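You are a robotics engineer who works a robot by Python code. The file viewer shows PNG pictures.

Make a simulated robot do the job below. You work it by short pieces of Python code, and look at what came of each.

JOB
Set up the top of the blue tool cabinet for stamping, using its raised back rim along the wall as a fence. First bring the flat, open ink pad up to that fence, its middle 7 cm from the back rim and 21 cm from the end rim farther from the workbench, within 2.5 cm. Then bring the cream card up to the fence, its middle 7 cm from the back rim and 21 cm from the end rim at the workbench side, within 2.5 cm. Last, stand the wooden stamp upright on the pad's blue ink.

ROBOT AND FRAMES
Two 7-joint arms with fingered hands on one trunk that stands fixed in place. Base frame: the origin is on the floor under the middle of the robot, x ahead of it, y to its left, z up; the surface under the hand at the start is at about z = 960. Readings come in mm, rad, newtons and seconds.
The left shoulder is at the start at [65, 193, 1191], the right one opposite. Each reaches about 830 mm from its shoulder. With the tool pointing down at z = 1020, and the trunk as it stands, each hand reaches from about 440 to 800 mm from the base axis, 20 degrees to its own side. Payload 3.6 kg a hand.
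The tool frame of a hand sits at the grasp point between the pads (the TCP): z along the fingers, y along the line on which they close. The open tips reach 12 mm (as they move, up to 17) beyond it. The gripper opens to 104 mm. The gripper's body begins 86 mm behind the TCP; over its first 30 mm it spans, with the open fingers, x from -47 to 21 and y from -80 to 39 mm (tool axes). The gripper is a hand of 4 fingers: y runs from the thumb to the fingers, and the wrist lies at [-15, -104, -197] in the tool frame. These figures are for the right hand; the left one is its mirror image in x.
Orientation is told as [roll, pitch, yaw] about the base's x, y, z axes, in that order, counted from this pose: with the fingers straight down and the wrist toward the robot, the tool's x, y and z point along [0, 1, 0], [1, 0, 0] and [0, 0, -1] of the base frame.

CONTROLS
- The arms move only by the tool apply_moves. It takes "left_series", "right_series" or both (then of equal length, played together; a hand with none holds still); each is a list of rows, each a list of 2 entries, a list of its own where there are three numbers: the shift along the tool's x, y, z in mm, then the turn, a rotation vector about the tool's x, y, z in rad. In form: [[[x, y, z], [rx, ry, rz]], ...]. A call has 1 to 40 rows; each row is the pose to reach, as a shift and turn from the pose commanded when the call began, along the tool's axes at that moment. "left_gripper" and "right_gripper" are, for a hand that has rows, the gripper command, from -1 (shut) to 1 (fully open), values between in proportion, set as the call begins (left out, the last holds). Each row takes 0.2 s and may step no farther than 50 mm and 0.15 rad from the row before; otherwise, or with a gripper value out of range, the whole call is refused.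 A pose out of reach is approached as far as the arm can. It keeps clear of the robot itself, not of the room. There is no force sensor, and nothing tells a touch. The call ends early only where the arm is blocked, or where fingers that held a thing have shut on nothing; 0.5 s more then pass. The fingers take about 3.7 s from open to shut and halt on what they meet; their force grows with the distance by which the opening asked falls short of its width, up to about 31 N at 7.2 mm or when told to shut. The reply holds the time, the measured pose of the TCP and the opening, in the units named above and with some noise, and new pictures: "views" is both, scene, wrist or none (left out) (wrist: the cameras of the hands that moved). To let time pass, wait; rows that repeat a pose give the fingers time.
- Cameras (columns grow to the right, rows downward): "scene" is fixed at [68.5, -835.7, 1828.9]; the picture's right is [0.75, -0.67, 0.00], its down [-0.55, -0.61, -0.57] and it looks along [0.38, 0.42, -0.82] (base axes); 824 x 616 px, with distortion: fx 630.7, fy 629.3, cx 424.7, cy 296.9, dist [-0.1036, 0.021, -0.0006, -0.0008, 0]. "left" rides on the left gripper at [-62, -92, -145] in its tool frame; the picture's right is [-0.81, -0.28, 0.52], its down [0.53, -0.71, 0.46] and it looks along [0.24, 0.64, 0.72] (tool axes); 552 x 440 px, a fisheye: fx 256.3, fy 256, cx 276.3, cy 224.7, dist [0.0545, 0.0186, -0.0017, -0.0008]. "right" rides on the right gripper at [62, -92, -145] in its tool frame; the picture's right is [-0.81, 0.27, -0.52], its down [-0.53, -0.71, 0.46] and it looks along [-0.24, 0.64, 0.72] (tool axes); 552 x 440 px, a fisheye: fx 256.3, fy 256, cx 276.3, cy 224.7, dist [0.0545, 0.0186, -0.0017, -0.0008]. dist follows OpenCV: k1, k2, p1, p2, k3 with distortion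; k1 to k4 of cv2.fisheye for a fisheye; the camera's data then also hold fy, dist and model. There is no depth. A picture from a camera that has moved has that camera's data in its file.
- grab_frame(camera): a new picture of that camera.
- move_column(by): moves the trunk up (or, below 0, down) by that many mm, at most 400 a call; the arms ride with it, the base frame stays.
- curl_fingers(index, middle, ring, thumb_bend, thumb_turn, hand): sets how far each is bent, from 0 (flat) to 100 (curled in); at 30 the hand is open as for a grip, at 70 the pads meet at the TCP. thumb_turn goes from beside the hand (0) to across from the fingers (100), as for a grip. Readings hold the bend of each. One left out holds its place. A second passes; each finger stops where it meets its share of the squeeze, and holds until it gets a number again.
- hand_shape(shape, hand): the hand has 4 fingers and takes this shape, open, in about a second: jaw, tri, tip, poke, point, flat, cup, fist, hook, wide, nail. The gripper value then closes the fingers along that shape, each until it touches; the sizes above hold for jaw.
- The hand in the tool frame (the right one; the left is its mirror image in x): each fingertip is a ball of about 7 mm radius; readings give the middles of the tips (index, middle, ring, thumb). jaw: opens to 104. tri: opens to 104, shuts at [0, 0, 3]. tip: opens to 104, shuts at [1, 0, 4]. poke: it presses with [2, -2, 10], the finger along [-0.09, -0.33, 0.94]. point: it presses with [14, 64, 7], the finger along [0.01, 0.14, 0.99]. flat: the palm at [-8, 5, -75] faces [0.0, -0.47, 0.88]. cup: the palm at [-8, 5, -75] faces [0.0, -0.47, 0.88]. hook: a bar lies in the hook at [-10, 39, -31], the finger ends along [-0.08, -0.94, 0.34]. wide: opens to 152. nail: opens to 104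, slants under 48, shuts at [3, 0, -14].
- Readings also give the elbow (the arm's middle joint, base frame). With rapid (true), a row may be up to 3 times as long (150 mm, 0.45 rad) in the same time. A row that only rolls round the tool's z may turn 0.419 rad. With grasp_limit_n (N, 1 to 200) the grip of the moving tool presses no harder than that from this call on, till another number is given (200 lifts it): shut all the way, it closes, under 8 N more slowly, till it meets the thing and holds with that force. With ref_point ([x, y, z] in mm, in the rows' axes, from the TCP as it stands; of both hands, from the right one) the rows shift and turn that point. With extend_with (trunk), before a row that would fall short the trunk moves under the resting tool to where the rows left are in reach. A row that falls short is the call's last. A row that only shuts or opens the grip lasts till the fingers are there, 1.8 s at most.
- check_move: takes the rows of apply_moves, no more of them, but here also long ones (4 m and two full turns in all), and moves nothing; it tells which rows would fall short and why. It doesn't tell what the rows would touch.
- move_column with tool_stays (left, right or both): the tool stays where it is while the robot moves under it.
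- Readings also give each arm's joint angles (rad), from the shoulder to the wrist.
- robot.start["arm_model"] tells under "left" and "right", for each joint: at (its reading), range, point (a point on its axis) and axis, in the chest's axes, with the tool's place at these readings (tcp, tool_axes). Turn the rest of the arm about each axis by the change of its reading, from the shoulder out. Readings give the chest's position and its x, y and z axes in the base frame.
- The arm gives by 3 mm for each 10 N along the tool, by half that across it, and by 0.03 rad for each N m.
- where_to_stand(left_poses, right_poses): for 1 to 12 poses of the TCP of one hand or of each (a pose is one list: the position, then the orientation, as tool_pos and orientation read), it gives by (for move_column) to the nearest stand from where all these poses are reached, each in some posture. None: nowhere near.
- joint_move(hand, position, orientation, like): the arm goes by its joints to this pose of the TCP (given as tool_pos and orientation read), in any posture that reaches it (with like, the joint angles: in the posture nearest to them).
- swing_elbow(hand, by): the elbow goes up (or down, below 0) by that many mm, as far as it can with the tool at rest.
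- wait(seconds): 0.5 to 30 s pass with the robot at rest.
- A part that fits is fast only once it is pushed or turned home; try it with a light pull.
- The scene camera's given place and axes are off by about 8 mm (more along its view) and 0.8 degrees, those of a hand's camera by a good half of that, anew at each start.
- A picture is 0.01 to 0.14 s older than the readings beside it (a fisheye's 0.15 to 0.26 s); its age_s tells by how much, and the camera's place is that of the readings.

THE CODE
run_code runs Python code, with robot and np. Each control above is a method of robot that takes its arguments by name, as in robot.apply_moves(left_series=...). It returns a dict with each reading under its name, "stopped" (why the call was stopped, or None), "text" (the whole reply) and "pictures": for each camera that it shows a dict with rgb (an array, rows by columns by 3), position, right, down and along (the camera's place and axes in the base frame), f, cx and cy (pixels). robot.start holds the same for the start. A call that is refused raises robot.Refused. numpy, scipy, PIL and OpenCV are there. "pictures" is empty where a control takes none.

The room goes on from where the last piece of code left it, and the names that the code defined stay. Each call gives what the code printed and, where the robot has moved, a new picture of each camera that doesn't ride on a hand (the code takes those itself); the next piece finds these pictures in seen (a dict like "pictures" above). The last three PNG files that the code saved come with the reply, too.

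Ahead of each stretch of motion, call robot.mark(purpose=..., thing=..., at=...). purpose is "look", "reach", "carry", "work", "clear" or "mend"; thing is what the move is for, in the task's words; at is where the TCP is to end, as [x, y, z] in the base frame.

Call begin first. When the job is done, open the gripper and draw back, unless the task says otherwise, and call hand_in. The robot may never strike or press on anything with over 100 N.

Request:
begin()

```text
The code runs in /workdir/runs/start0.
time_s: 0.0
left_tool_pos: [415.0, -65.5, 1240.1]
left_orientation: [0.0, 0.0, -0.001]
left_gripper_width: 103.4
left_shape: jaw
left_bend: [30.0, 30.0, 30.0, 30.0, 97.0]
left_fingertips: [[-5.5, 58.0, 2.4], [11.1, 58.9, 4.2], [28.6, 59.8, 0.2], [0.6, -59.4, 2.2]]
left_joint angles: [2.421, 0.147, -1.131, 1.775, -1.756, 2.005, -1.611]
left_elbow: [348.8, 212.2, 1323.6]
right_tool_pos: [293.2, -420.2, 1193.0]
right_orientation: [0.001, 0.0, 0.002]
right_gripper_width: 103.6
right_shape: jaw
right_bend: [30.0, 30.0, 30.0, 30.0, 97.0]
right_fingertips: [[6.4, 57.5, 3.2], [-10.4, 58.7, 4.0], [-28.0, 59.5, -0.2], [-0.3, -58.3, 1.8]]
right_joint angles: [0.075, 1.325, 1.435, 2.15, 1.682, -1.967, 0.363]
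right_elbow: [51.5, -502.4, 1145.7]
trunk travel left (down, up): [-423.0, 113.0]
chest position: [47.3, 0.1, 1199.1]
chest axes: [[0.8974, 0.0, -0.4413], [0.0, 1.0, 0.0], [0.4413, 0.0, 0.8974]]
at 0 s; pictures: scene
```

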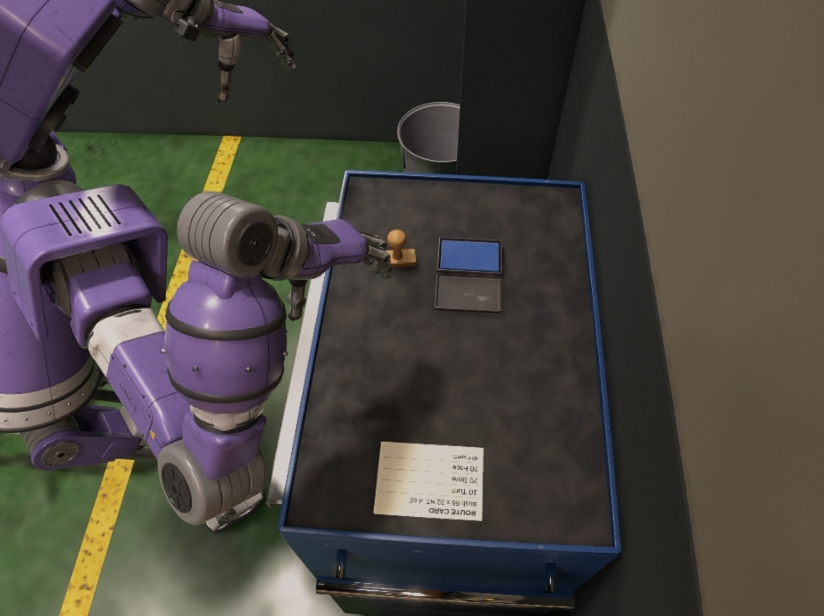

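```python
import numpy as np, cv2, json
from PIL import Image
print(robot.start.keys())
print({k:v for k,v in robot.start['pictures']['scene'].items() if k!='rgb'})
print(json.dumps(robot.start['arm_model'])[:4000])
P={}
for c in ['scene','left','right']:
    r=robot.grab_frame(camera=c)
    P[c]=r['pictures'][c]
    print({k:v for k,v in P[c].items() if k!='rgb'})
    im=Image.fromarray(P[c]['rgb'])
    im=im.resize((im.width*2,im.height*2),Image.LANCZOS)
    im.save(c+'0.png')
```

```text
dict_keys(['stopped', 'text', 'time_s', 'left_tool_pos', 'left_orientation', 'left_gripper_width', 'left_shape', 'left_bend', 'left_fingertips', 'left_joint angles', 'left_elbow', 'right_tool_pos', 'right_orientation', 'right_gripper_width', 'right_shape', 'right_bend', 'right_fingertips', 'right_joint angles', 'right_elbow', 'trunk travel left (down, up)', 'chest position', 'chest axes', 'pictures', 'arm_model'])
{'position': array([  68.5, -835.7, 1828.9]), 'right': array([ 0.7455, -0.6665,  0.    ]), 'down': array([-0.5481, -0.613 , -0.569 ]), 'along': array([ 0.3793,  0.4242, -0.8223]), 'f': 630.7, 'cx': 424.7, 'cy': 296.9, 'fy': 629.3, 'dist': array([-0.1036,  0.021 , -0.0006, -0.0008,  0.    ]), 'model': 'radial', 'age_s': 0.091}
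{"left": {"at": [2.42025, 0.14696, -1.1315, 1.77448, -1.7551, 2.00503, -1.61129], "range": [[-1.15192, 2.96706], [-0.40143, 2.56563], [-2.56563, 2.56563], [0.03491, 2.51327], [-2.86234, 2.86234], [-2.00713, 2.00713], [-3.00197, 3.00197]], "point": [[20.0, 124.6, 0.0], [20.0, 192.6, 0.0], [81.1, 206.3, 69.5], [217.0, 212.2, 242.9], [201.2, 127.6, 286.8], [130.9, -49.9, 330.4], [180.0, -49.9, 305.5]], "axis": [[0.0, -1.0, 0.0], [-0.7509, 0.0, 0.6604], [-0.6532, -0.1465, -0.7428], [0.7208, -0.4207, -0.5509], [0.3591, 0.9064, -0.2224], [0.4507, 0.0402, 0.8918], [-0.8925, 0.0002, 0.4511]], "slides": [false, false, false, false, false, false, false], "tcp": [311.7, -65.0, 199.4], "tool_axes": [[0.0003, 1.0, 0.0001], [0.8974, -0.0003, 0.4413], [0.4413, 0.0, -0.8974]]}, "right": {"at": [0.07453, 1.32401, 1.43396, 2.15025, 1.68215, -1.96699, 0.36338], "range": [[-1.15192, 2.96706], [-0.40143, 2.56563], [-2.56563, 2.56563], [0.03491, 2.51327], [-2.86234, 2.86234], [-2.00713, 2.00713], [-3.00197, 3.00197]], "point": [[20.0, -124.6, 0.0], [20.0, -192.6, 0.0], [21.7, -283.4, -22.8], [27.5, -502.2, -47.8], [33.1, -499.5, 48.7], [41.7, -435.2, 233.5], [90.8, -435.1, 208.6]], "axis": [[0.0, -1.0, 0.0], [-0.9972, 0.0, -0.0744], [0.0182, -0.9697, -0.2436], [-0.9977, -0.0333, 0.0583], [0.0441, 0.3284, 0.9435], [0.1612, -0.9344, 0.3177], [0.8925, 0.0006, -0.451]], "slides": [false, false, false, false, false, false, false], "tcp": [222.5, -420.1, 102.6], "tool_axes": [[-0.001, 1.0, -0.0005], [0.8973, 0.0011, 0.4414], [0.4414, 0.0, -0.8973]]}}
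{'position': array([  68.5, -835.7, 1828.9]), 'right': array([ 0.7455, -0.6665,  0.    ]), 'down': array([-0.5481, -0.613 , -0.569 ]), 'along': array([ 0.3793,  0.4242, -0.8223]), 'f': 630.7, 'cx': 424.7, 'cy': 296.9, 'fy': 629.3, 'dist': array([-0.1036,  0.021 , -0.0006, -0.0008,  0.    ]), 'model': 'radial', 'age_s': 0.091}
{'position': array([ 324.2, -126.9, 1386.7]), 'right': array([-0.2736, -0.8109, -0.5173]), 'down': array([-0.7131,  0.5319, -0.4567]), 'along': array([ 0.6454,  0.2439, -0.7238]), 'f': 256.3, 'cx': 276.3, 'cy': 224.7, 'fy': 256.0, 'dist': array([ 0.0545,  0.0186, -0.0017, -0.0008]), 'model': 'fisheye', 'age_s': 0.192}
{'position': array([ 199.9, -357.8, 1337.5]), 'right': array([ 0.2751, -0.8103,  0.5175]), 'down': array([-0.713 , -0.5329, -0.4556]), 'along': array([ 0.645 , -0.2437, -0.7243]), 'f': 256.3, 'cx': 276.3, 'cy': 224.7, 'fy': 256.0, 'dist': array([ 0.0545,  0.0186, -0.0017, -0.0008]), 'model': 'fisheye', 'age_s': 0.227}
at 0 s; pictures: scene0.png, left0.png, right0.png
```

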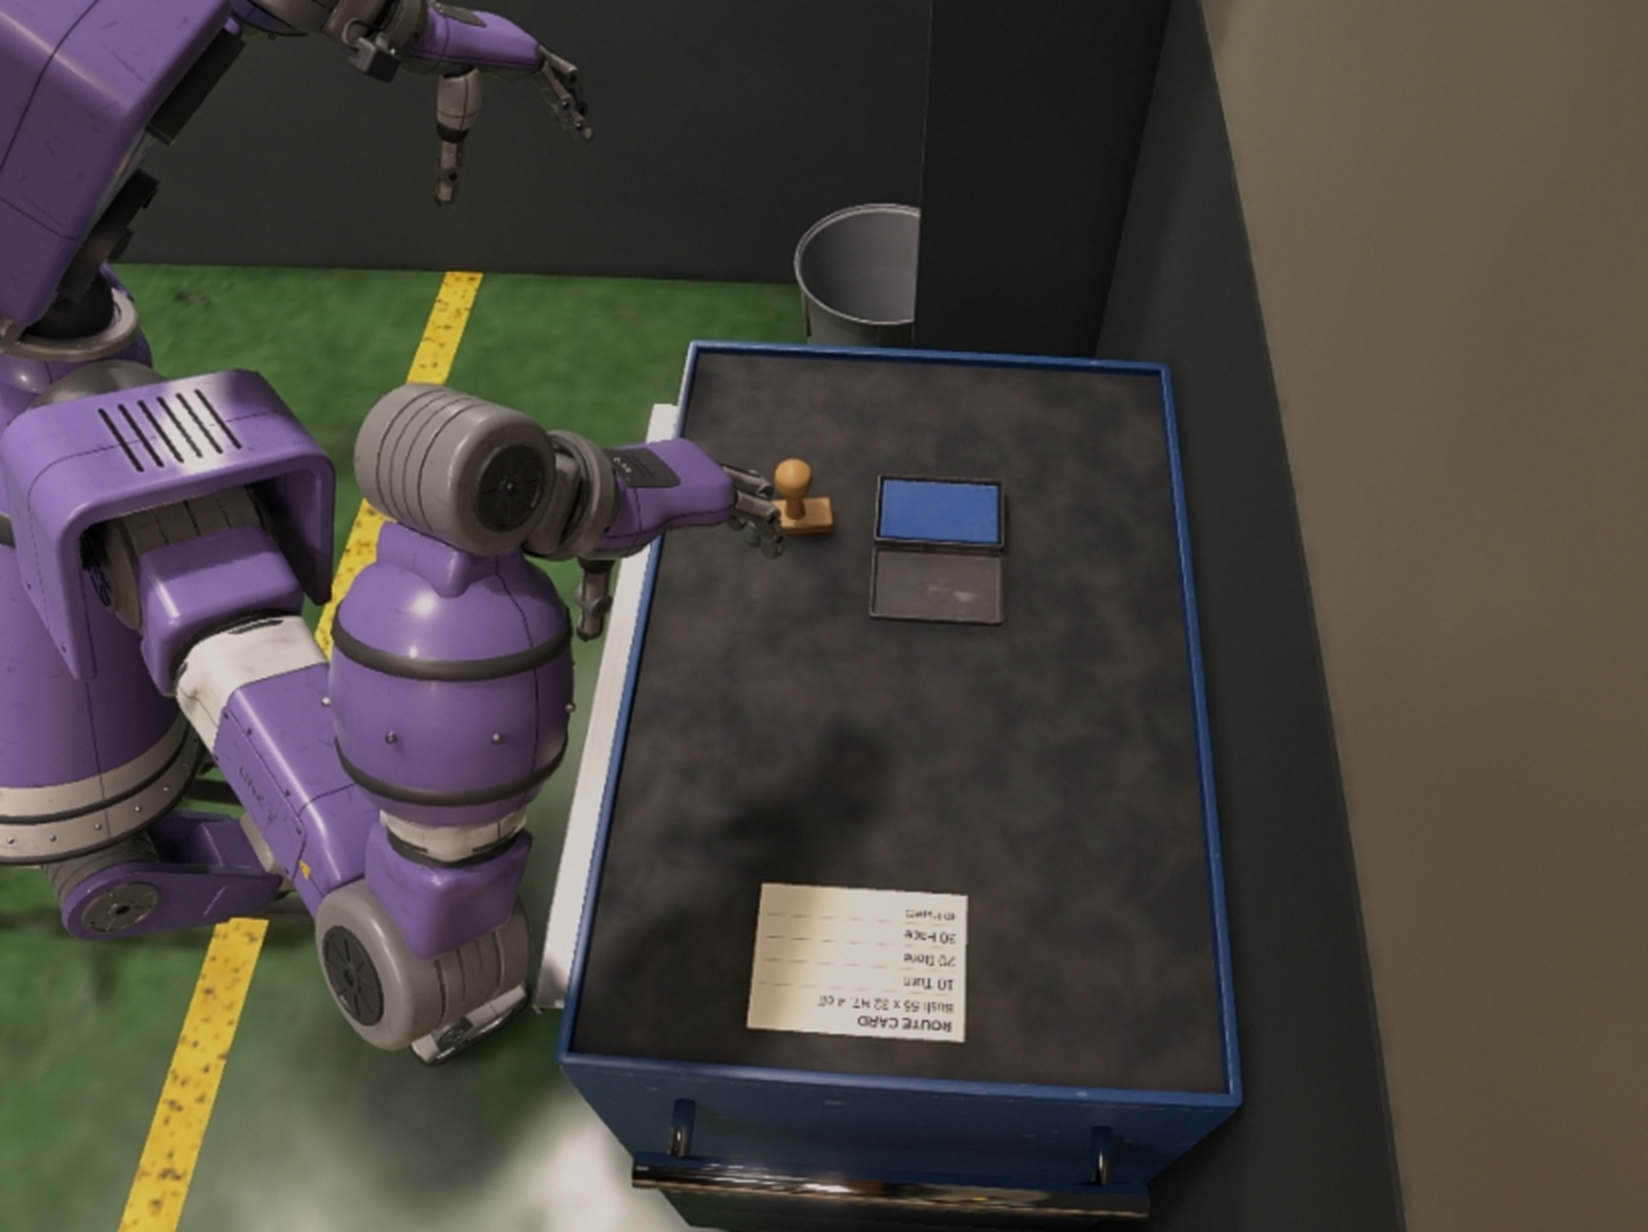

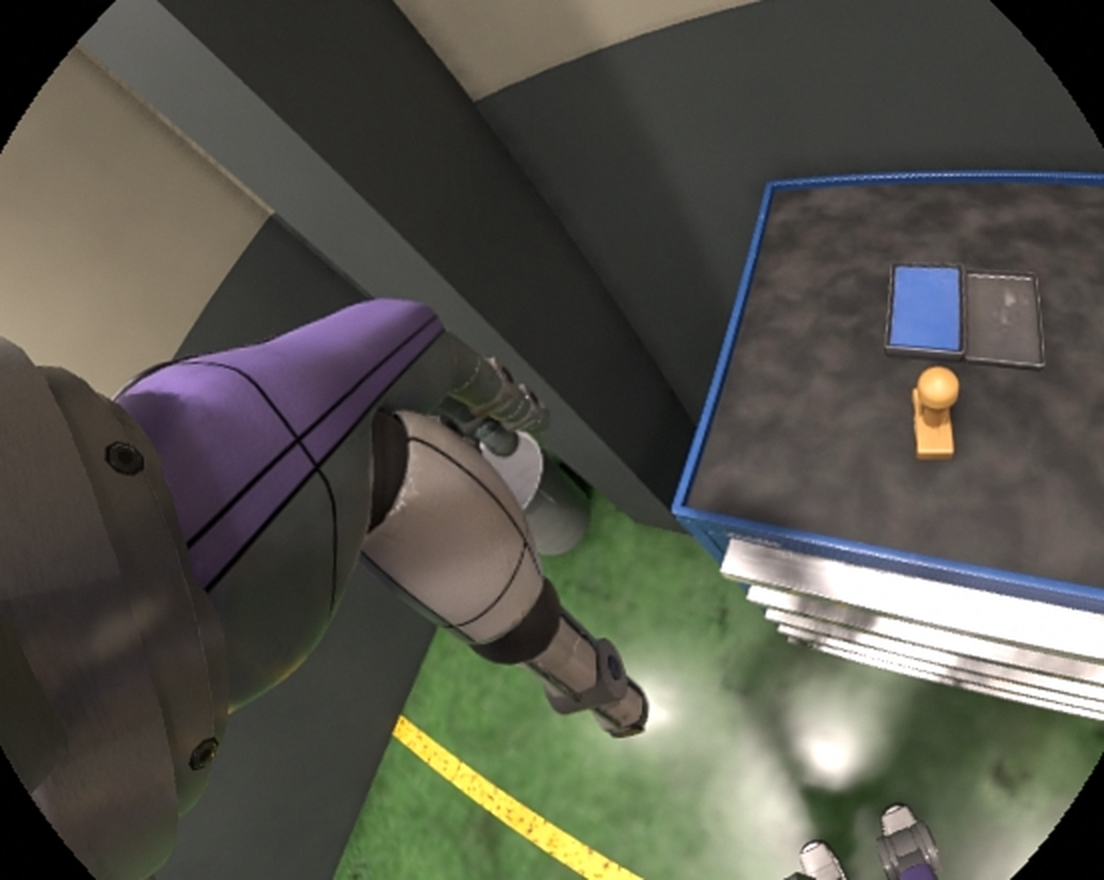

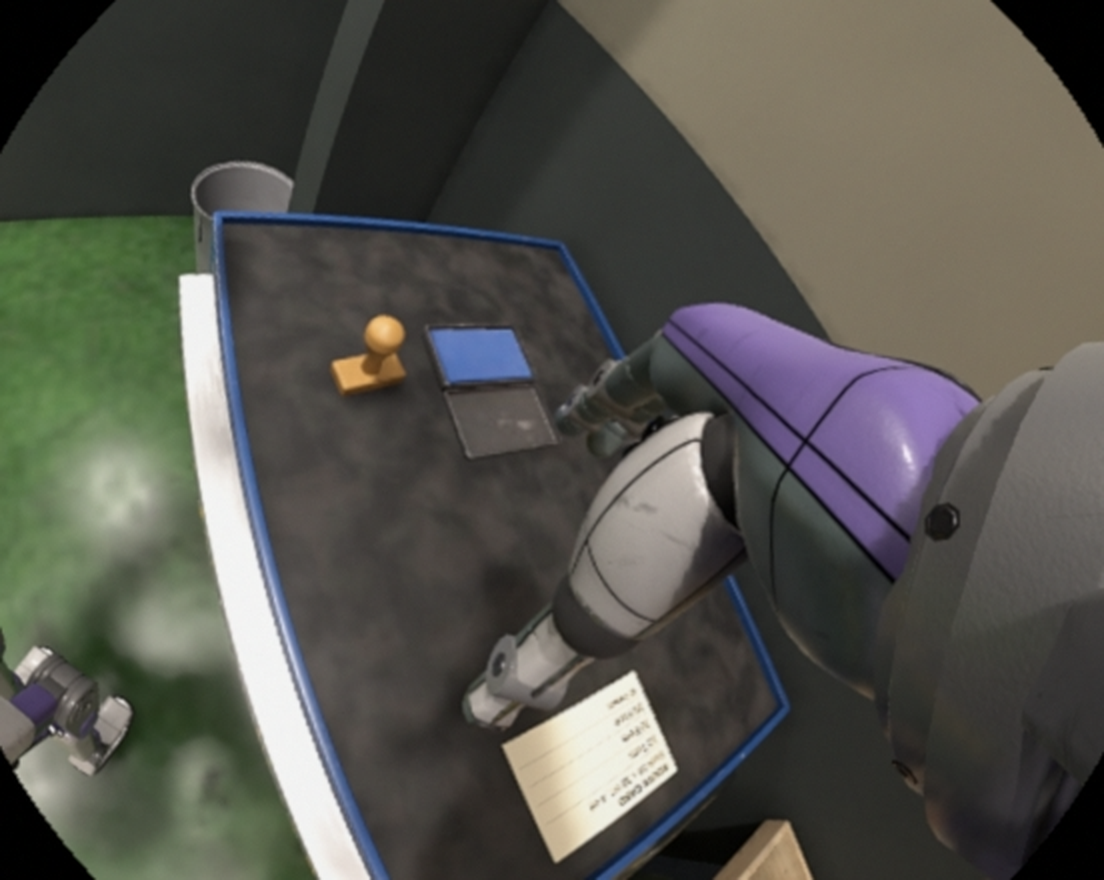

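```python
def Kmat(p): return np.array([[p['f'],0,p['cx']],[0,p['fy'],p['cy']],[0,0,1.]])
def Rcam(p): return np.stack([p['right'],p['down'],p['along']],1).astype(float)
def ray(p,uv):
    uv=np.array(uv,float).reshape(-1,1,2)
    if p['model']=='fisheye': n=cv2.fisheye.undistortPoints(uv,Kmat(p),np.array(p['dist'],float))
    else: n=cv2.undistortPointsIter(uv,Kmat(p),np.array(p['dist'],float),None,None,(3,100,1e-10))
    n=n.reshape(-1,2); d=np.c_[n,np.ones(len(n))]@Rcam(p).T
    return d/np.linalg.norm(d,axis=1,keepdims=True)
def onz(p,uv,z):
    d=ray(p,uv); o=np.array(p['position'],float)
    return o+d*((z-o[2])/d[:,2])[:,None]
def proj(p,X):
    X=np.array(X,float).reshape(-1,3); c=(X-np.array(p['position']))@Rcam(p)
    if p['model']=='fisheye':
        r=np.hypot(c[:,0],c[:,1]); th=np.arctan2(r,c[:,2]); k=p['dist']
        td=th*(1+k[0]*th**2+k[1]*th**4+k[2]*th**6+k[3]*th**8); s=td/np.maximum(r,1e-9)
        return np.c_[p['f']*c[:,0]*s+p['cx'],p['fy']*c[:,1]*s+p['cy']]
    x=c[:,0]/c[:,2]; y=c[:,1]/c[:,2]; k1,k2,p1,p2,k3=p['dist']; r2=x*x+y*y
    s=1+k1*r2+k2*r2**2+k3*r2**3
    return np.c_[p['f']*(x*s+2*p1*x*y+p2*(r2+2*x*x))+p['cx'],p['fy']*(y*s+p1*(r2+2*y*y)+2*p2*x*y)+p['cy']]
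def tri(obs):
    A=np.zeros((3,3)); b=np.zeros(3)
    for p,uv in obs:
        d=ray(p,uv)[0]; M=np.eye(3)-np.outer(d,d); A+=M; b+=M@np.array(p['position'])
    X=np.linalg.solve(A,b)
    return X,[np.round(proj(p,X)[0]-uv,1) for p,uv in obs]
def crop(p,x0,y0,x1,y1,s,name,grid=10,gamma=1.0,pts=None):
    im=p['rgb'][y0:y1,x0:x1]
    im=(255*(im/255.)**gamma).astype(np.uint8)
    im=cv2.resize(im,None,fx=s,fy=s,interpolation=cv2.INTER_CUBIC)
    if grid:
        for x in range((x0//grid+1)*grid,x1,grid):
            X=int((x-x0+.5)*s); cv2.line(im,(X,0),(X,8),(255,255,0),1)
            if x%(2*grid)==0: cv2.putText(im,str(x),(X-12,20),0,0.4,(255,255,0),1)
        for y in range((y0//grid+1)*grid,y1,grid):
            Y=int((y-y0+.5)*s); cv2.line(im,(0,Y),(8,Y),(255,255,0),1)
            if y%(2*grid)==0: cv2.putText(im,str(y),(10,Y+4),0,0.4,(255,255,0),1)
    if pts is not None:
        for u,v in pts:
            cv2.circle(im,(int((u-x0+.5)*s),int((v-y0+.5)*s)),2,(255,0,0),-1)
    Image.fromarray(im).save(name)
def avg(c,n=6):
    ps=[robot.grab_frame(camera=c)['pictures'][c] for i in range(n)]
    p=dict(ps[0]); p['rgb']=np.mean([q['rgb'].astype(float) for q in ps],0).round().astype(np.uint8)
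    for k in ['position','right','down','along']: p[k]=np.mean([q[k] for q in ps],0)
    return p
np.set_printoptions(precision=1,suppress=True)
S0,L0,R0=avg('scene'),avg('left'),avg('right')
crop(S0,370,215,520,325,9,'a.png',gamma=0.7)
crop(L0,430,120,540,240,9,'b.png',gamma=0.8)
crop(R0,155,145,290,240,9,'c.png',gamma=0.8)
print(tri([(S0,(346,172)),(L0,(338.5,255)),(R0,(108.5,107))]))
print(tri([(S0,(583,183)),(L0,(384,92)),(R0,(280.5,121.5))]))
print(tri([(S0,(618,549)),(R0,(393,354))]))
for a,b in [((381,441.5),(251,372.5)),((483.5,447.5),(317,335.5)),((482,520.5),(338,384)),((373.5,513.5),(278,430))]:
    print(tri([(S0,a),(R0,b)]))
print(tri([(S0,(396,238.5)),(L0,(468.5,193.5)),(R0,(192,167))]))
```

```text
(array([542.8, -75.8, 976.3]), [array([-1. , -0.3]), array([-0.4,  2.4]), array([ 3.1, -0.2])])
(array([ 870.7, -390.6,  970.8]), [array([-1.4, -2.7]), array([-0.7,  2.6]), array([3.2, 1.4])])
(array([ 392. , -866.9,  961.4]), [array([ 1.9, -2.6]), array([-0.5,  1.7])])
(array([ 254.8, -534.3,  954.8]), [array([ 1.3, -1. ]), array([-0.7,  1.3])])
(array([ 360.9, -640.3,  954.5]), [array([ 1.4, -1.8]), array([-0.5,  1.6])])
(array([ 286.5, -714.9,  953.3]), [array([ 2.3, -2.3]), array([-0.8,  2.2])])
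(array([ 180.7, -609.5,  955.4]), [array([ 2.4, -1.5]), array([-1.1,  2.1])])
(array([ 481.9, -300.4, 1028.8]), [array([-0.7, -1.6]), array([-0.4,  3.2]), array([3.5, 0.7])])
at 0 s; pictures: a.png, b.png, c.png
```

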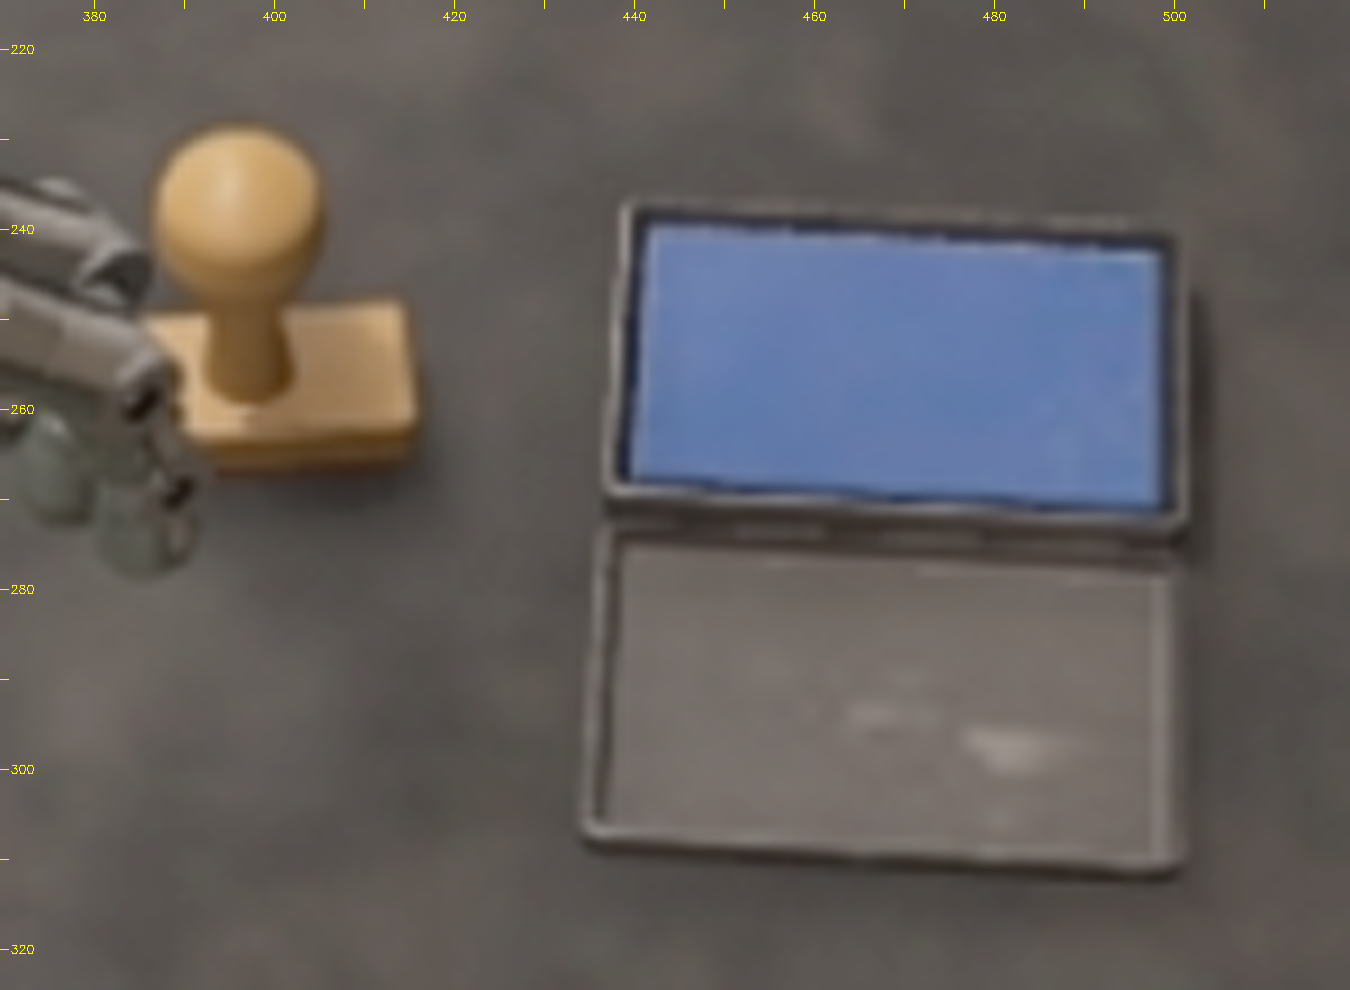

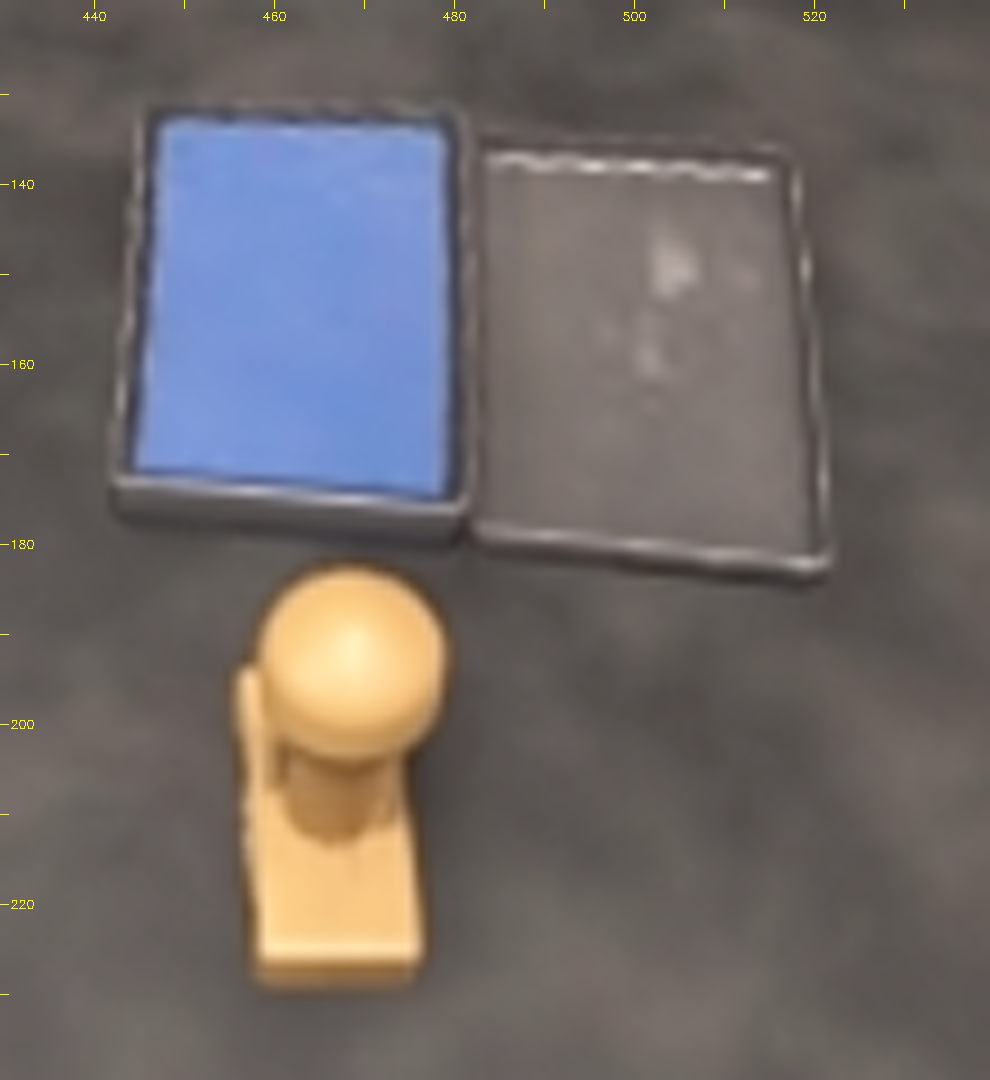

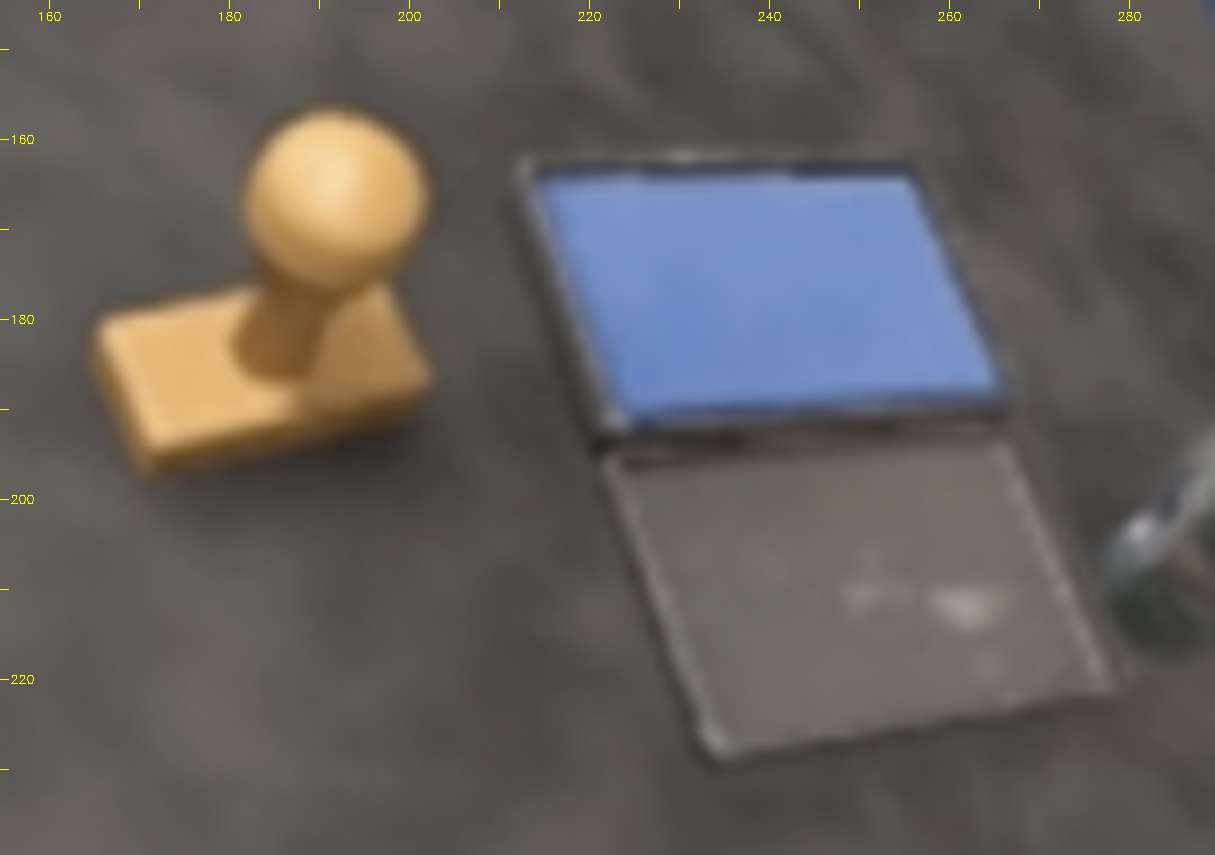

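```python
def tile(items,name,half=14,s=12,cols=4,gamma=0.8):
    ims=[]
    for p,(u,v) in items:
        x0=int(round(u))-half; y0=int(round(v))-half
        pad=cv2.copyMakeBorder(p['rgb'],50,50,50,50,cv2.BORDER_CONSTANT)
        im=pad[y0+50:y0+50+2*half,x0+50:x0+50+2*half]
        im=(255*(im/255.)**gamma).astype(np.uint8)
        im=cv2.resize(im,None,fx=s,fy=s,interpolation=cv2.INTER_CUBIC)
        for x in range(x0,x0+2*half):
            if x%5==0:
                X=int((x-x0+.5)*s); cv2.line(im,(X,0),(X,6),(255,255,0),1); cv2.putText(im,str(x),(X-12,18),0,0.38,(255,255,0),1)
        for y in range(y0,y0+2*half):
            if y%5==0:
                Y=int((y-y0+.5)*s); cv2.line(im,(0,Y),(6,Y),(255,255,0),1); cv2.putText(im,str(y),(8,Y+4),0,0.38,(255,255,0),1)
        cv2.circle(im,(int((u-x0+.5)*s),int((v-y0+.5)*s)),2,(255,0,0),-1)
        im=cv2.copyMakeBorder(im,1,1,1,1,cv2.BORDER_CONSTANT,value=(255,255,255))
        ims.append(im)
    while len(ims)%cols: ims.append(np.zeros_like(ims[0]))
    Image.fromarray(np.vstack([np.hstack(ims[i:i+cols]) for i in range(0,len(ims),cols)])).save(name)
tile([(S0,(346,172)),(S0,(583,183)),(S0,(618,549)),(S0,(281,529)),(L0,(338.5,255)),(L0,(384,92)),(R0,(108.5,107)),(R0,(280.5,121.5)),(R0,(393,354))],'a.png')
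tile([(S0,a) for a in [(381,441.5),(483.5,447.5),(482,520.5),(373.5,513.5)]]+[(R0,b) for b in [(251,372.5),(317,335.5),(338,384),(278,430)]],'b.png')
from scipy.spatial.transform import Rotation as Rot
Rd=np.array([[0,1,0],[1,0,0],[0,0,-1.]]).T
def Rtool(o): return Rot.from_euler('xyz',o).as_matrix()@Rd
def ori(R): return Rot.from_matrix(R@Rd.T).as_euler('xyz')
def tips(r,h): return np.array(r[h+'_tool_pos'])+np.array(r[h+'_fingertips'])@Rtool(r[h+'_orientation']).T
st=robot.start
it=[(S0,u) for u in proj(S0,tips(st,'left'))]+[(S0,u) for u in proj(S0,tips(st,'right'))]+[(R0,u) for u in proj(R0,tips(st,'right'))]
tile(it,'c.png',half=21,s=8)
```

```text
at 0 s; pictures: a.png, b.png, c.png
```

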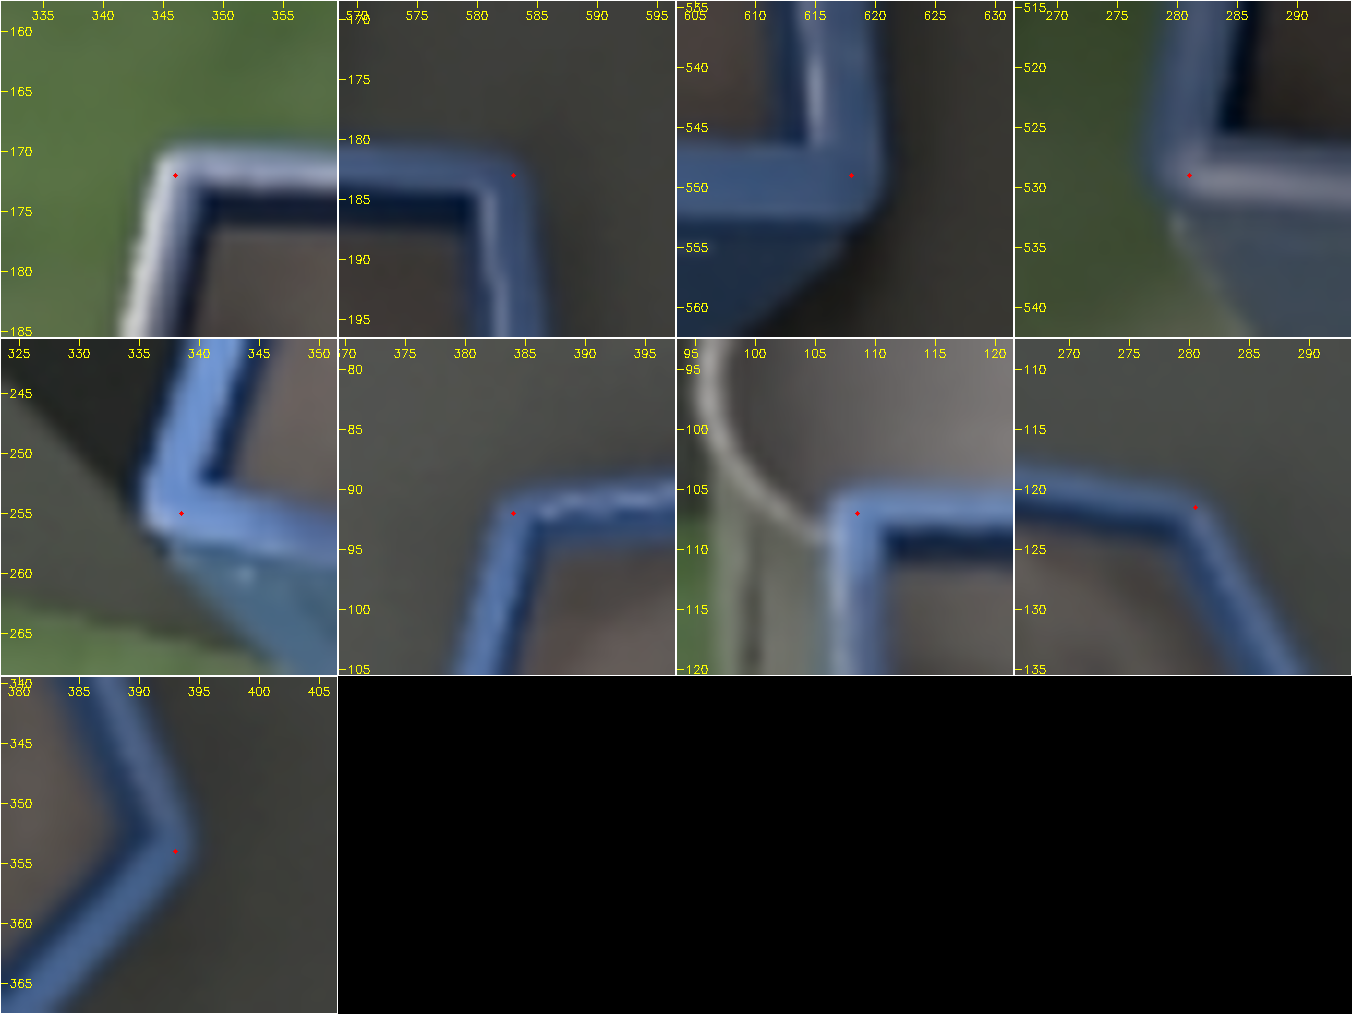

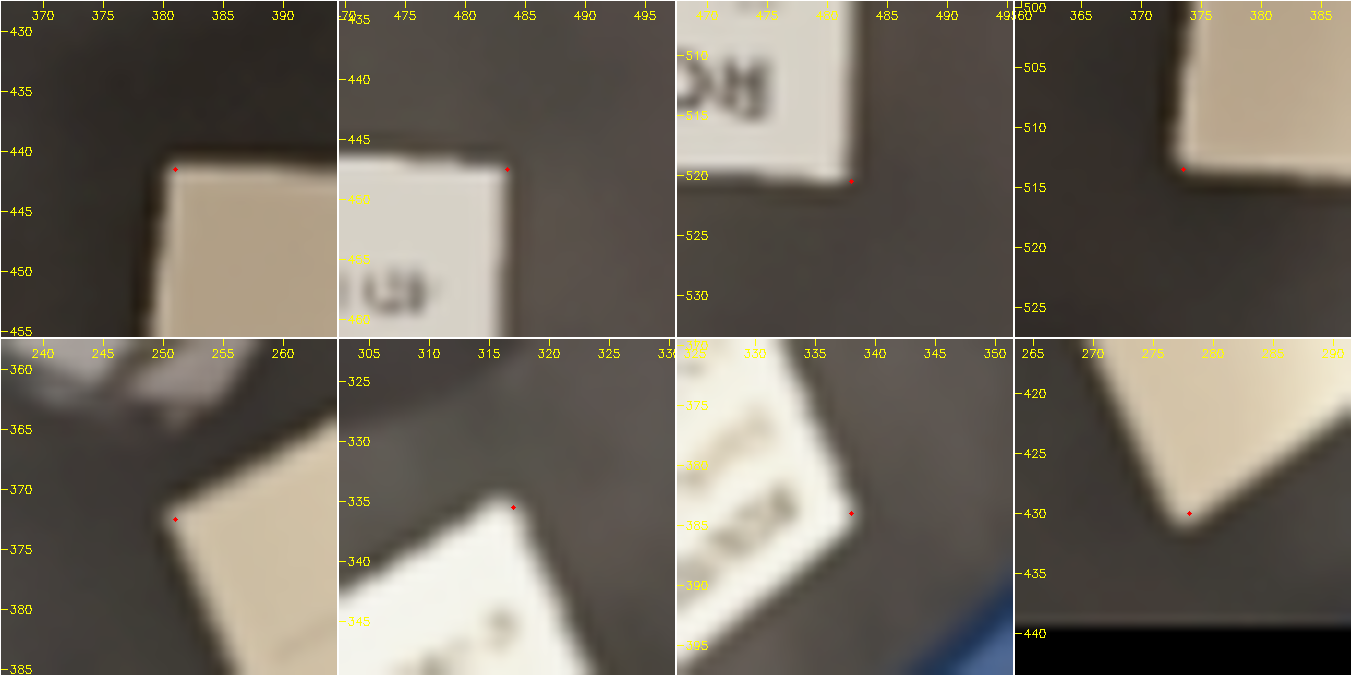

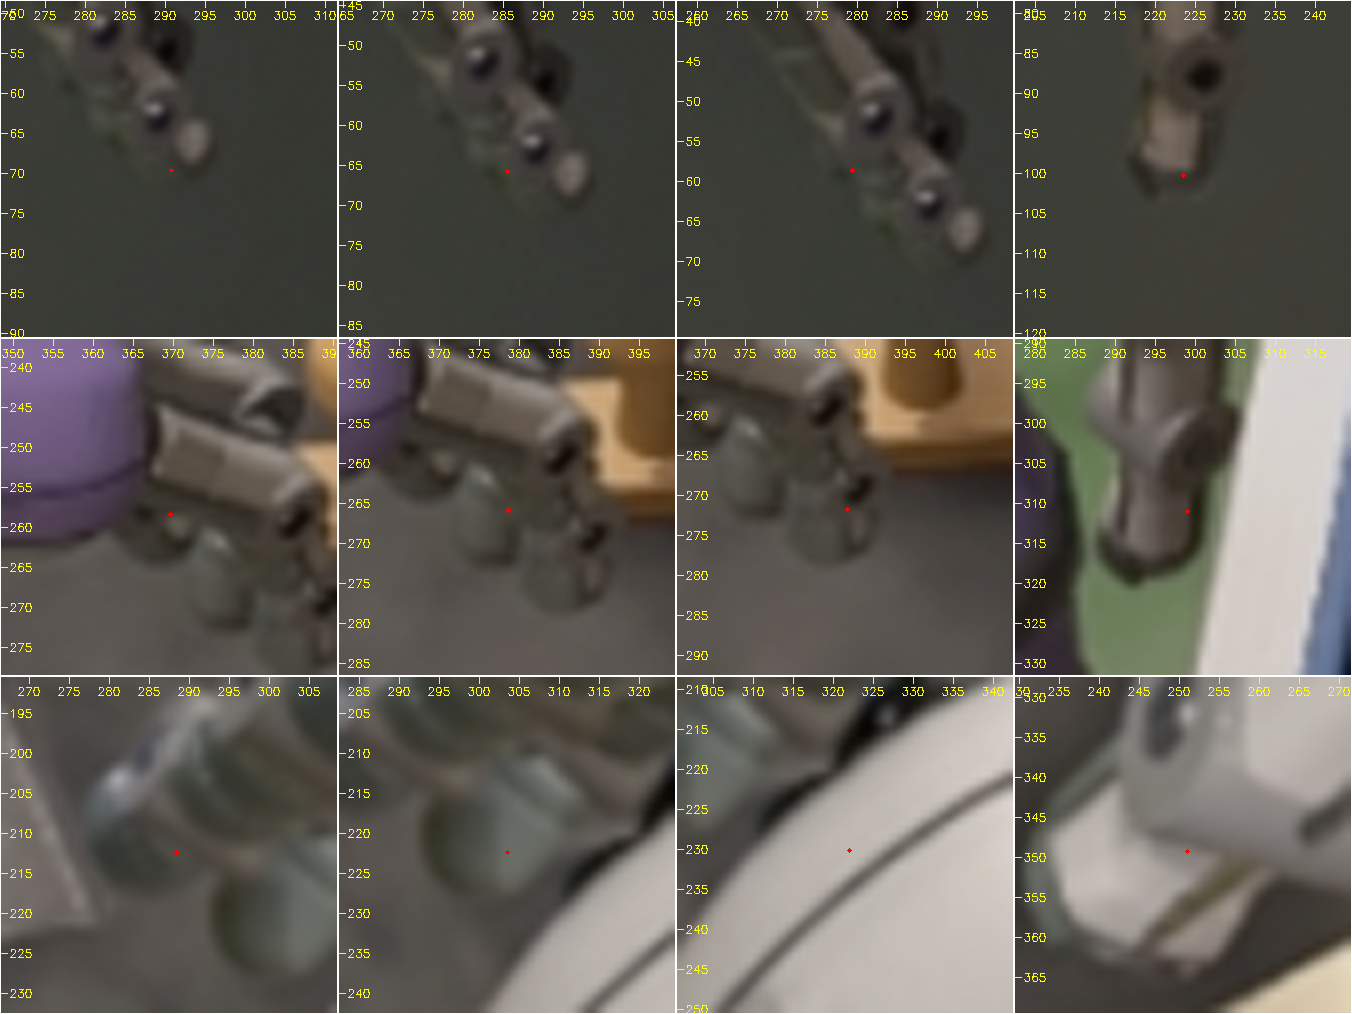

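```python
from scipy.optimize import least_squares
def corr(p,d):
    R=Rcam(p); q=dict(p); q['position']=np.array(p['position'])+R@d[:3]
    R2=R@Rot.from_rotvec(d[3:]).as_matrix(); q['right'],q['down'],q['along']=R2.T
    return q
def rect(cx,cy,a,w,h,z):
    # a: direction of u (towards wall), v = u turned +90 deg (towards far end). order: (-u,+v),(+u,+v),(+u,-v),(-u,-v)
    u=np.array([np.cos(a),np.sin(a),0]); v=np.array([-np.sin(a),np.cos(a),0]); c=np.array([cx,cy,z])
    return np.array([c+su*u*w/2+sv*v*h/2 for su,sv in [(-1,1),(1,1),(1,-1),(-1,-1)]])
names=dict(cx=470,cy=-470,ca=-0.78,cw=455,ch=675,zr=970,z0=958,rw=8,
 kx=270,ky=-625,ka=-.78,kw=148,kh=105,
 px=580,py=-380,pa=-.78,pw=102,ph=62,pz=970,
 ow=108,oh=68,oz=971,ld=72,lz=963,
 sx=482,sy=-300,sa=-.65,sw=60,sh=30,sz=975,bz=1029)
keys=list(names)
def model(m):
    M={}
    M['rim']=rect(m['cx'],m['cy'],m['ca'],m['cw'],m['ch'],m['zr'])
    M['in']=rect(m['cx'],m['cy'],m['ca'],m['cw']-m['rw'],m['ch']-m['rw'],m['z0'])
    M['card']=rect(m['kx'],m['ky'],m['ka'],m['kw'],m['kh'],m['z0']+.5)
    M['ink']=rect(m['px'],m['py'],m['pa'],m['pw'],m['ph'],m['pz'])
    M['tin']=rect(m['px'],m['py'],m['pa'],m['ow'],m['oh'],m['oz'])
    M['lid']=rect(m['px']+m['ld']*np.sin(m['pa']),m['py']-m['ld']*np.cos(m['pa']),m['pa'],m['ow'],m['oh'],m['lz'])
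    M['st']=rect(m['sx'],m['sy'],m['sa'],m['sw'],m['sh'],m['sz'])
    M['ball']=np.array([[m['sx'],m['sy'],m['bz']]])
    M['tl']=tips(st,'left'); M['tr']=tips(st,'right')
    return M
views={'S0':(S0,0),'L0':(L0,1),'R0':(R0,2)}
OBS=[]
def add(v,o,l,s=0.5):
    for i,uv in enumerate(l):
        if uv is not None: OBS.append((v,o,i,np.array(uv,float),s))
add('S0','rim',[(346.2,171.2),(582.3,182.2),(617.5,549.2),(280.5,528.5)],.7)
add('S0','in',[(349.8,176.3),(578.8,187.3)],.7)
add('L0','rim',[(337.6,254.6),(384.3,91.6)],.7); add('L0','in',[(342.3,252.3),(386.6,95.3)],.7)
add('R0','rim',[(108.6,106.6),(280.3,122),(392.6,353.5)],.7); add('R0','in',[(110.8,111),(278,124.6),(388,352)],.7)
add('S0','card',[(380.3,441),(483.6,447.1),(482,520.7),(372.8,513.8)],.4)
add('R0','card',[(250,372),(317,334.4),(338.8,384.4),(277.5,431.5)],.5)
add('S0','ink',[(441.7,239.3),(498.3,242.3),(498.5,271),(439.5,267.8)])
add('L0','ink',[(447.2,132.6),(479.2,133.8),(479.2,174.5),(444.2,171.6)])
add('R0','ink',[(214.3,164.2),(255.6,164),(266,187.7),(224,190.5)])
add('S0','tin',[(439.2,237),(501,240),(501,272.5),(437.2,269)],.7)
add('L0','tin',[(445.2,130.8),(481,131.6),(481,176.2),(442.4,173)],.7)
add('R0','tin',[(212.4,162.3),None,None,(222.5,192)],.7)
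add('S0','lid',[(436.6,273.2),None,(500.3,310.8),(434.8,307)],.7)
add('L0','lid',[None,(517.6,136),(521.3,182.3),(482.5,178.8)],.7)
add('R0','lid',[(222,195.3),None,(278.5,221),(234,228.3)],.7)
add('S0','st',[None,(414.3,248),(416,261.3),None],.6)
add('L0','st',[(458.2,225.8),(455.7,193.6),None,(476.6,226)],.6)
add('R0','st',[(165.4,180),None,(202.6,186.5),(171,194.4)],.6)
add('S0','ball',[(396,238.2)]); add('L0','ball',[(468.7,193.2)]); add('R0','ball',[(192,166.6)])
add('S0','tl',[(290,67),None,None,(222,98)],2); add('S0','tr',[(368,259),(376.3,267.3),(385.5,273),(294.5,313)],1.5)
add('R0','tr',[(285,210.5),(301,220.5),None,(247,351)],2.5)
def unpack(x): return x[:18].reshape(3,6),dict(zip(keys,x[18:]))
def res(x):
    D,m=unpack(x); M=model(m); C={k:corr(p,D[i]) for k,(p,i) in views.items()}
    r=[(proj(C[v],M[o][i])[0]-uv)/s for v,o,i,uv,s in OBS]
    r+= [D[0,:3]/np.array([5,5,8]),D[0,3:]/0.009,D[1,:3]/3,D[1,3:]/.006,D[2,:3]/3,D[2,3:]/.006,[(m['z0']-960)/5]]
    return np.concatenate(r)
x0=np.r_[np.zeros(18),list(names.values())]
sol=least_squares(res,x0,x_scale='jac'); D,m=unpack(sol.x)
sd=np.sqrt(np.diag(np.linalg.inv(sol.jac.T@sol.jac)))
print(sol.cost*2,len(sol.fun)); print(D[:,:3],np.degrees(D[:,3:]))
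for k,s in zip(keys,sd[18:]): print(k,round(m[k],3),round(s,3))
U=np.array([np.cos(m['ca']),np.sin(m['ca']),0]); V=np.array([-U[1],U[0],0]); C0=np.array([m['cx'],m['cy'],0])
def uv(X): X=np.array(X,float); return np.stack([(X-C0)@U,(X-C0)@V,X[...,2]],-1)
def xyz(u,v,z): return C0+u*U+v*V+np.array([0,0,z])
for k,v in model(m).items(): print(k,uv(v).tolist() if 0 else uv(v))
print('bench',uv(onz(corr(R0,D[2]),[(392,411)],900)))
```

```text
28317.63623083052 169
[[  4.2  -9.5  25.3]
 [-17.4   5.1 -15.7]
 [  1.8   1.2   9.3]] [[-0.6 -0.4  1.5]
 [-4.1  3.  -4.5]
 [-1.2  0.5  1.9]]
cx 460.657 1.712
cy -466.09 1.39
ca -0.805 0.003
cw 445.102 2.737
ch 655.862 3.759
zr 964.073 2.588
z0 960.852 2.295
rw 13.231 1.523
kx 263.916 1.251
ky -616.248 1.551
ka -0.814 0.004
kw 145.723 0.962
kh 103.518 0.753
px 573.006 2.104
py -391.067 1.288
pa -1.096 0.005
pw 80.945 0.732
ph 47.396 0.682
pz 978.429 2.312
ow 90.411 0.809
oh 43.402 0.719
oz 977.356 2.366
ld 81.215 0.8
lz 981.007 2.402
sx 470.134 1.587
sy -311.845 1.219
sa -0.596 0.012
sw 62.867 0.861
sh 27.754 0.797
sz 993.31 2.237
bz 1039.233 2.037
rim [[-222.6  327.9  964.1]
 [ 222.6  327.9  964.1]
 [ 222.6 -327.9  964.1]
 [-222.6 -327.9  964.1]]
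in [[-215.9  321.3  960.9]
 [ 215.9  321.3  960.9]
 [ 215.9 -321.3  960.9]
 [-215.9 -321.3  960.9]]
card [[-100.5 -193.5  961.4]
 [  45.2 -194.8  961.4]
 [  44.3 -298.3  961.4]
 [-101.5 -297.   961.4]]
ink [[ -8.2 167.3 978.4]
 [ 69.4 144.1 978.4]
 [ 55.8  98.7 978.4]
 [-21.8 121.9 978.4]]
tin [[-13.3 166.7 977.4]
 [ 73.3 140.8 977.4]
 [ 60.9  99.2 977.4]
 [-25.7 125.1 977.4]]
lid [[-36.6  88.9 981. ]
 [ 50.   63.  981. ]
 [ 37.6  21.4 981. ]
 [-49.   47.3 981. ]]
st [[-138.2  120.8  993.3]
 [ -76.7  133.8  993.3]
 [ -71.   106.7  993.3]
 [-132.5   93.7  993.3]]
ball [[-104.6  113.7 1039.2]]
tl [[-276.2  282.7 1237.7]
 [-287.5  294.9 1235.9]
 [-299.5  307.7 1239.9]
 [-362.   202.4 1237.9]]
tr [[-114.   -42.9 1189.8]
 [-101.   -53.7 1189. ]
 [ -87.8  -65.3 1193.2]
 [-189.3 -131.2 1191.2]]
bench [[ 212.  -487.1  900. ]]
at 0 s; pictures: none, as the robot has not moved
```

```python
OBS=[(v,o,(i+1)%4 if (v=='L0' and o in('ink','tin','lid')) else i,u,s) for v,o,i,u,s in OBS]
def fit(x0,show=True):
    global sol,D,m,sd
    sol=least_squares(res,x0,x_scale='jac',loss='soft_l1',f_scale=2); D,m=unpack(sol.x)
    sd=np.sqrt(np.diag(np.linalg.inv(sol.jac.T@sol.jac)))
    print(sol.cost*2,len(sol.fun)); print(D[:,:3],np.degrees(D[:,3:]))
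    if show: print('; '.join(f"{k} {m[k]:.3f}±{s:.3f}" if k.endswith('a') else f"{k} {m[k]:.1f}±{s:.1f}" for k,s in zip(keys,sd[18:])))
    for j,o in enumerate(OBS):
        e=sol.fun[2*j:2*j+2]
        if np.abs(e).max()>2.2: print(o[:3],e*o[4])
fit(x0)
U=np.array([np.cos(m['ca']),np.sin(m['ca']),0]); V=np.array([-U[1],U[0],0]); C0=np.array([m['cx'],m['cy'],0])
for k,v in model(m).items(): print(k,uv(v))
print('bench',uv(onz(corr(R0,D[2]),[(392,411)],900)))
```

```text
37.1614357192081 169
[[ 6.1 -6.4  8.9]
 [-0.6  1.8  4.1]
 [ 2.1  0.6  2.6]] [[-0.3 -0.3 -0.4]
 [-0.6 -0.1  0.4]
 [-0.4  0.3  0.2]]
cx 471.3±1.9; cy -467.5±1.5; ca -0.786±0.004; cw 450.3±2.9; ch 671.6±4.1; zr 966.6±2.7; z0 959.9±2.4; rw 11.8±1.6; kx 271.6±1.4; ky -624.7±1.7; ka -0.784±0.004; kw 149.0±1.0; kh 105.8±0.8; px 581.4±2.3; py -378.3±1.4; pa -0.788±0.005; pw 99.5±0.9; ph 63.2±0.7; pz 973.0±2.5; ow 107.6±0.9; oh 69.9±0.8; oz 974.2±2.5; ld 72.7±0.7; lz 966.3±2.6; sx 485.0±1.8; sy -299.5±1.4; sa -0.623±0.013; sw 61.9±0.9; sh 29.5±0.8; sz 975.3±2.5; bz 1022.9±2.3
rim [[-225.2  335.8  966.6]
 [ 225.2  335.8  966.6]
 [ 225.2 -335.8  966.6]
 [-225.2 -335.8  966.6]]
in [[-219.3  329.9  959.9]
 [ 219.3  329.9  959.9]
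 [ 219.3 -329.9  959.9]
 [-219.3 -329.9  959.9]]
card [[-104.5 -199.6  960.4]
 [  44.5 -199.3  960.4]
 [  44.7 -305.2  960.4]
 [-104.3 -305.4  960.4]]
ink [[-35.  172.6 973. ]
 [ 64.5 172.4 973. ]
 [ 64.4 109.2 973. ]
 [-35.2 109.4 973. ]]
tin [[-39.1 176.  974.2]
 [ 68.5 175.8 974.2]
 [ 68.4 105.9 974.2]
 [-39.2 106.1 974.2]]
lid [[-39.2 103.3 966.3]
 [ 68.4 103.1 966.3]
 [ 68.2  33.2 966.3]
 [-39.3  33.4 966.3]]
st [[-142.1  137.9  975.3]
 [ -81.   148.   975.3]
 [ -76.2  118.8  975.3]
 [-137.3  108.8  975.3]]
ball [[-109.2  128.4 1022.9]]
tl [[-279.3  281.4 1237.7]
 [-290.4  293.8 1235.9]
 [-302.1  306.8 1239.9]
 [-366.6  202.7 1237.9]]
tr [[-123.3  -47.3 1189.8]
 [-110.6  -58.3 1189. ]
 [ -97.5  -70.2 1193.2]
 [-200.3 -134.1 1191.2]]
bench [[ 219.8 -498.5  900. ]]
at 0 s; pictures: none, as the robot has not moved
```

```python
def read(n=8):
    rs=[robot.grab_frame(camera='right') for i in range(n)]
    o={k:np.mean([r[k] for r in rs],0) for k in ['right_tool_pos','right_orientation','right_fingertips','right_gripper_width','right_bend','right_joint angles','right_elbow']}
    o['sd']=np.std([r['right_tool_pos'] for r in rs],0); return o
r=robot.grab_frame(camera='right'); print(r.keys())
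try:
    a=read(); print(a)
except Exception as e: print(e); a=st
cp=np.array(a['right_tool_pos'],float); cR=Rtool(a['right_orientation'])
def rows_for(poses): return [[(cR.T@(p-cp)).tolist(),Rot.from_matrix(cR.T@R).as_rotvec().tolist()] for p,R in poses]
def RY(deg): return Rtool([0,0,np.radians(deg)])
plan=[(xyz(-58,110,1070),RY(45)),(xyz(-58,110,972),RY(45)),(xyz(90,110,972),RY(45)),(xyz(75,105,1020),RY(45)),
      (xyz(-30,-252,1020),RY(-20)),(xyz(-30,-252,970),RY(-20)),(xyz(145,-120,970),RY(-20)),(xyz(145,-120,1030),RY(-20)),
      (xyz(-109,128,1090),RY(0)),(xyz(-109,128,1022),RY(0)),(xyz(150,143,1070),RY(-9)),(xyz(150,143,1036),RY(-9))]
print(robot.check_move(right_series=rows_for(plan))['text'])
# wall distance from paint line
Sc,Lc,Rc=[corr(p,D[i]) for p,i in [(S0,0),(L0,1),(R0,2)]]
for uw in [240,260,280,300,330]:
    out=[]
    for p,px in [(Sc,(640,160)),(Sc,(690,500)),(Lc,(300,24)),(Rc,(350,76))]:
        d=ray(p,px)[0]; t=(uw-(p['position']-C0)@U)/(d@U); out.append((p['position']+t*d)[2])
    print(uw,np.array(out))
```

```text
dict_keys(['stopped', 'text', 'taken', 'pictures'])
'right_tool_pos'
every row is in reach
right fingertips at the last pose, as now bent (base frame): [[736.0, -476.0, 1034.0], [734.0, -493.0, 1033.0], [731.0, -510.0, 1037.0], [619.0, -464.0, 1035.0]]
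240 [1218.5 1192.9 1198.8 1201.3]
260 [1171.6 1144.  1192.5 1195.9]
280 [1124.8 1095.1 1186.2 1190.6]
300 [1077.9 1046.3 1179.9 1185.2]
330 [1007.5  973.  1170.4 1177.2]
at 0 s; pictures: scene
```

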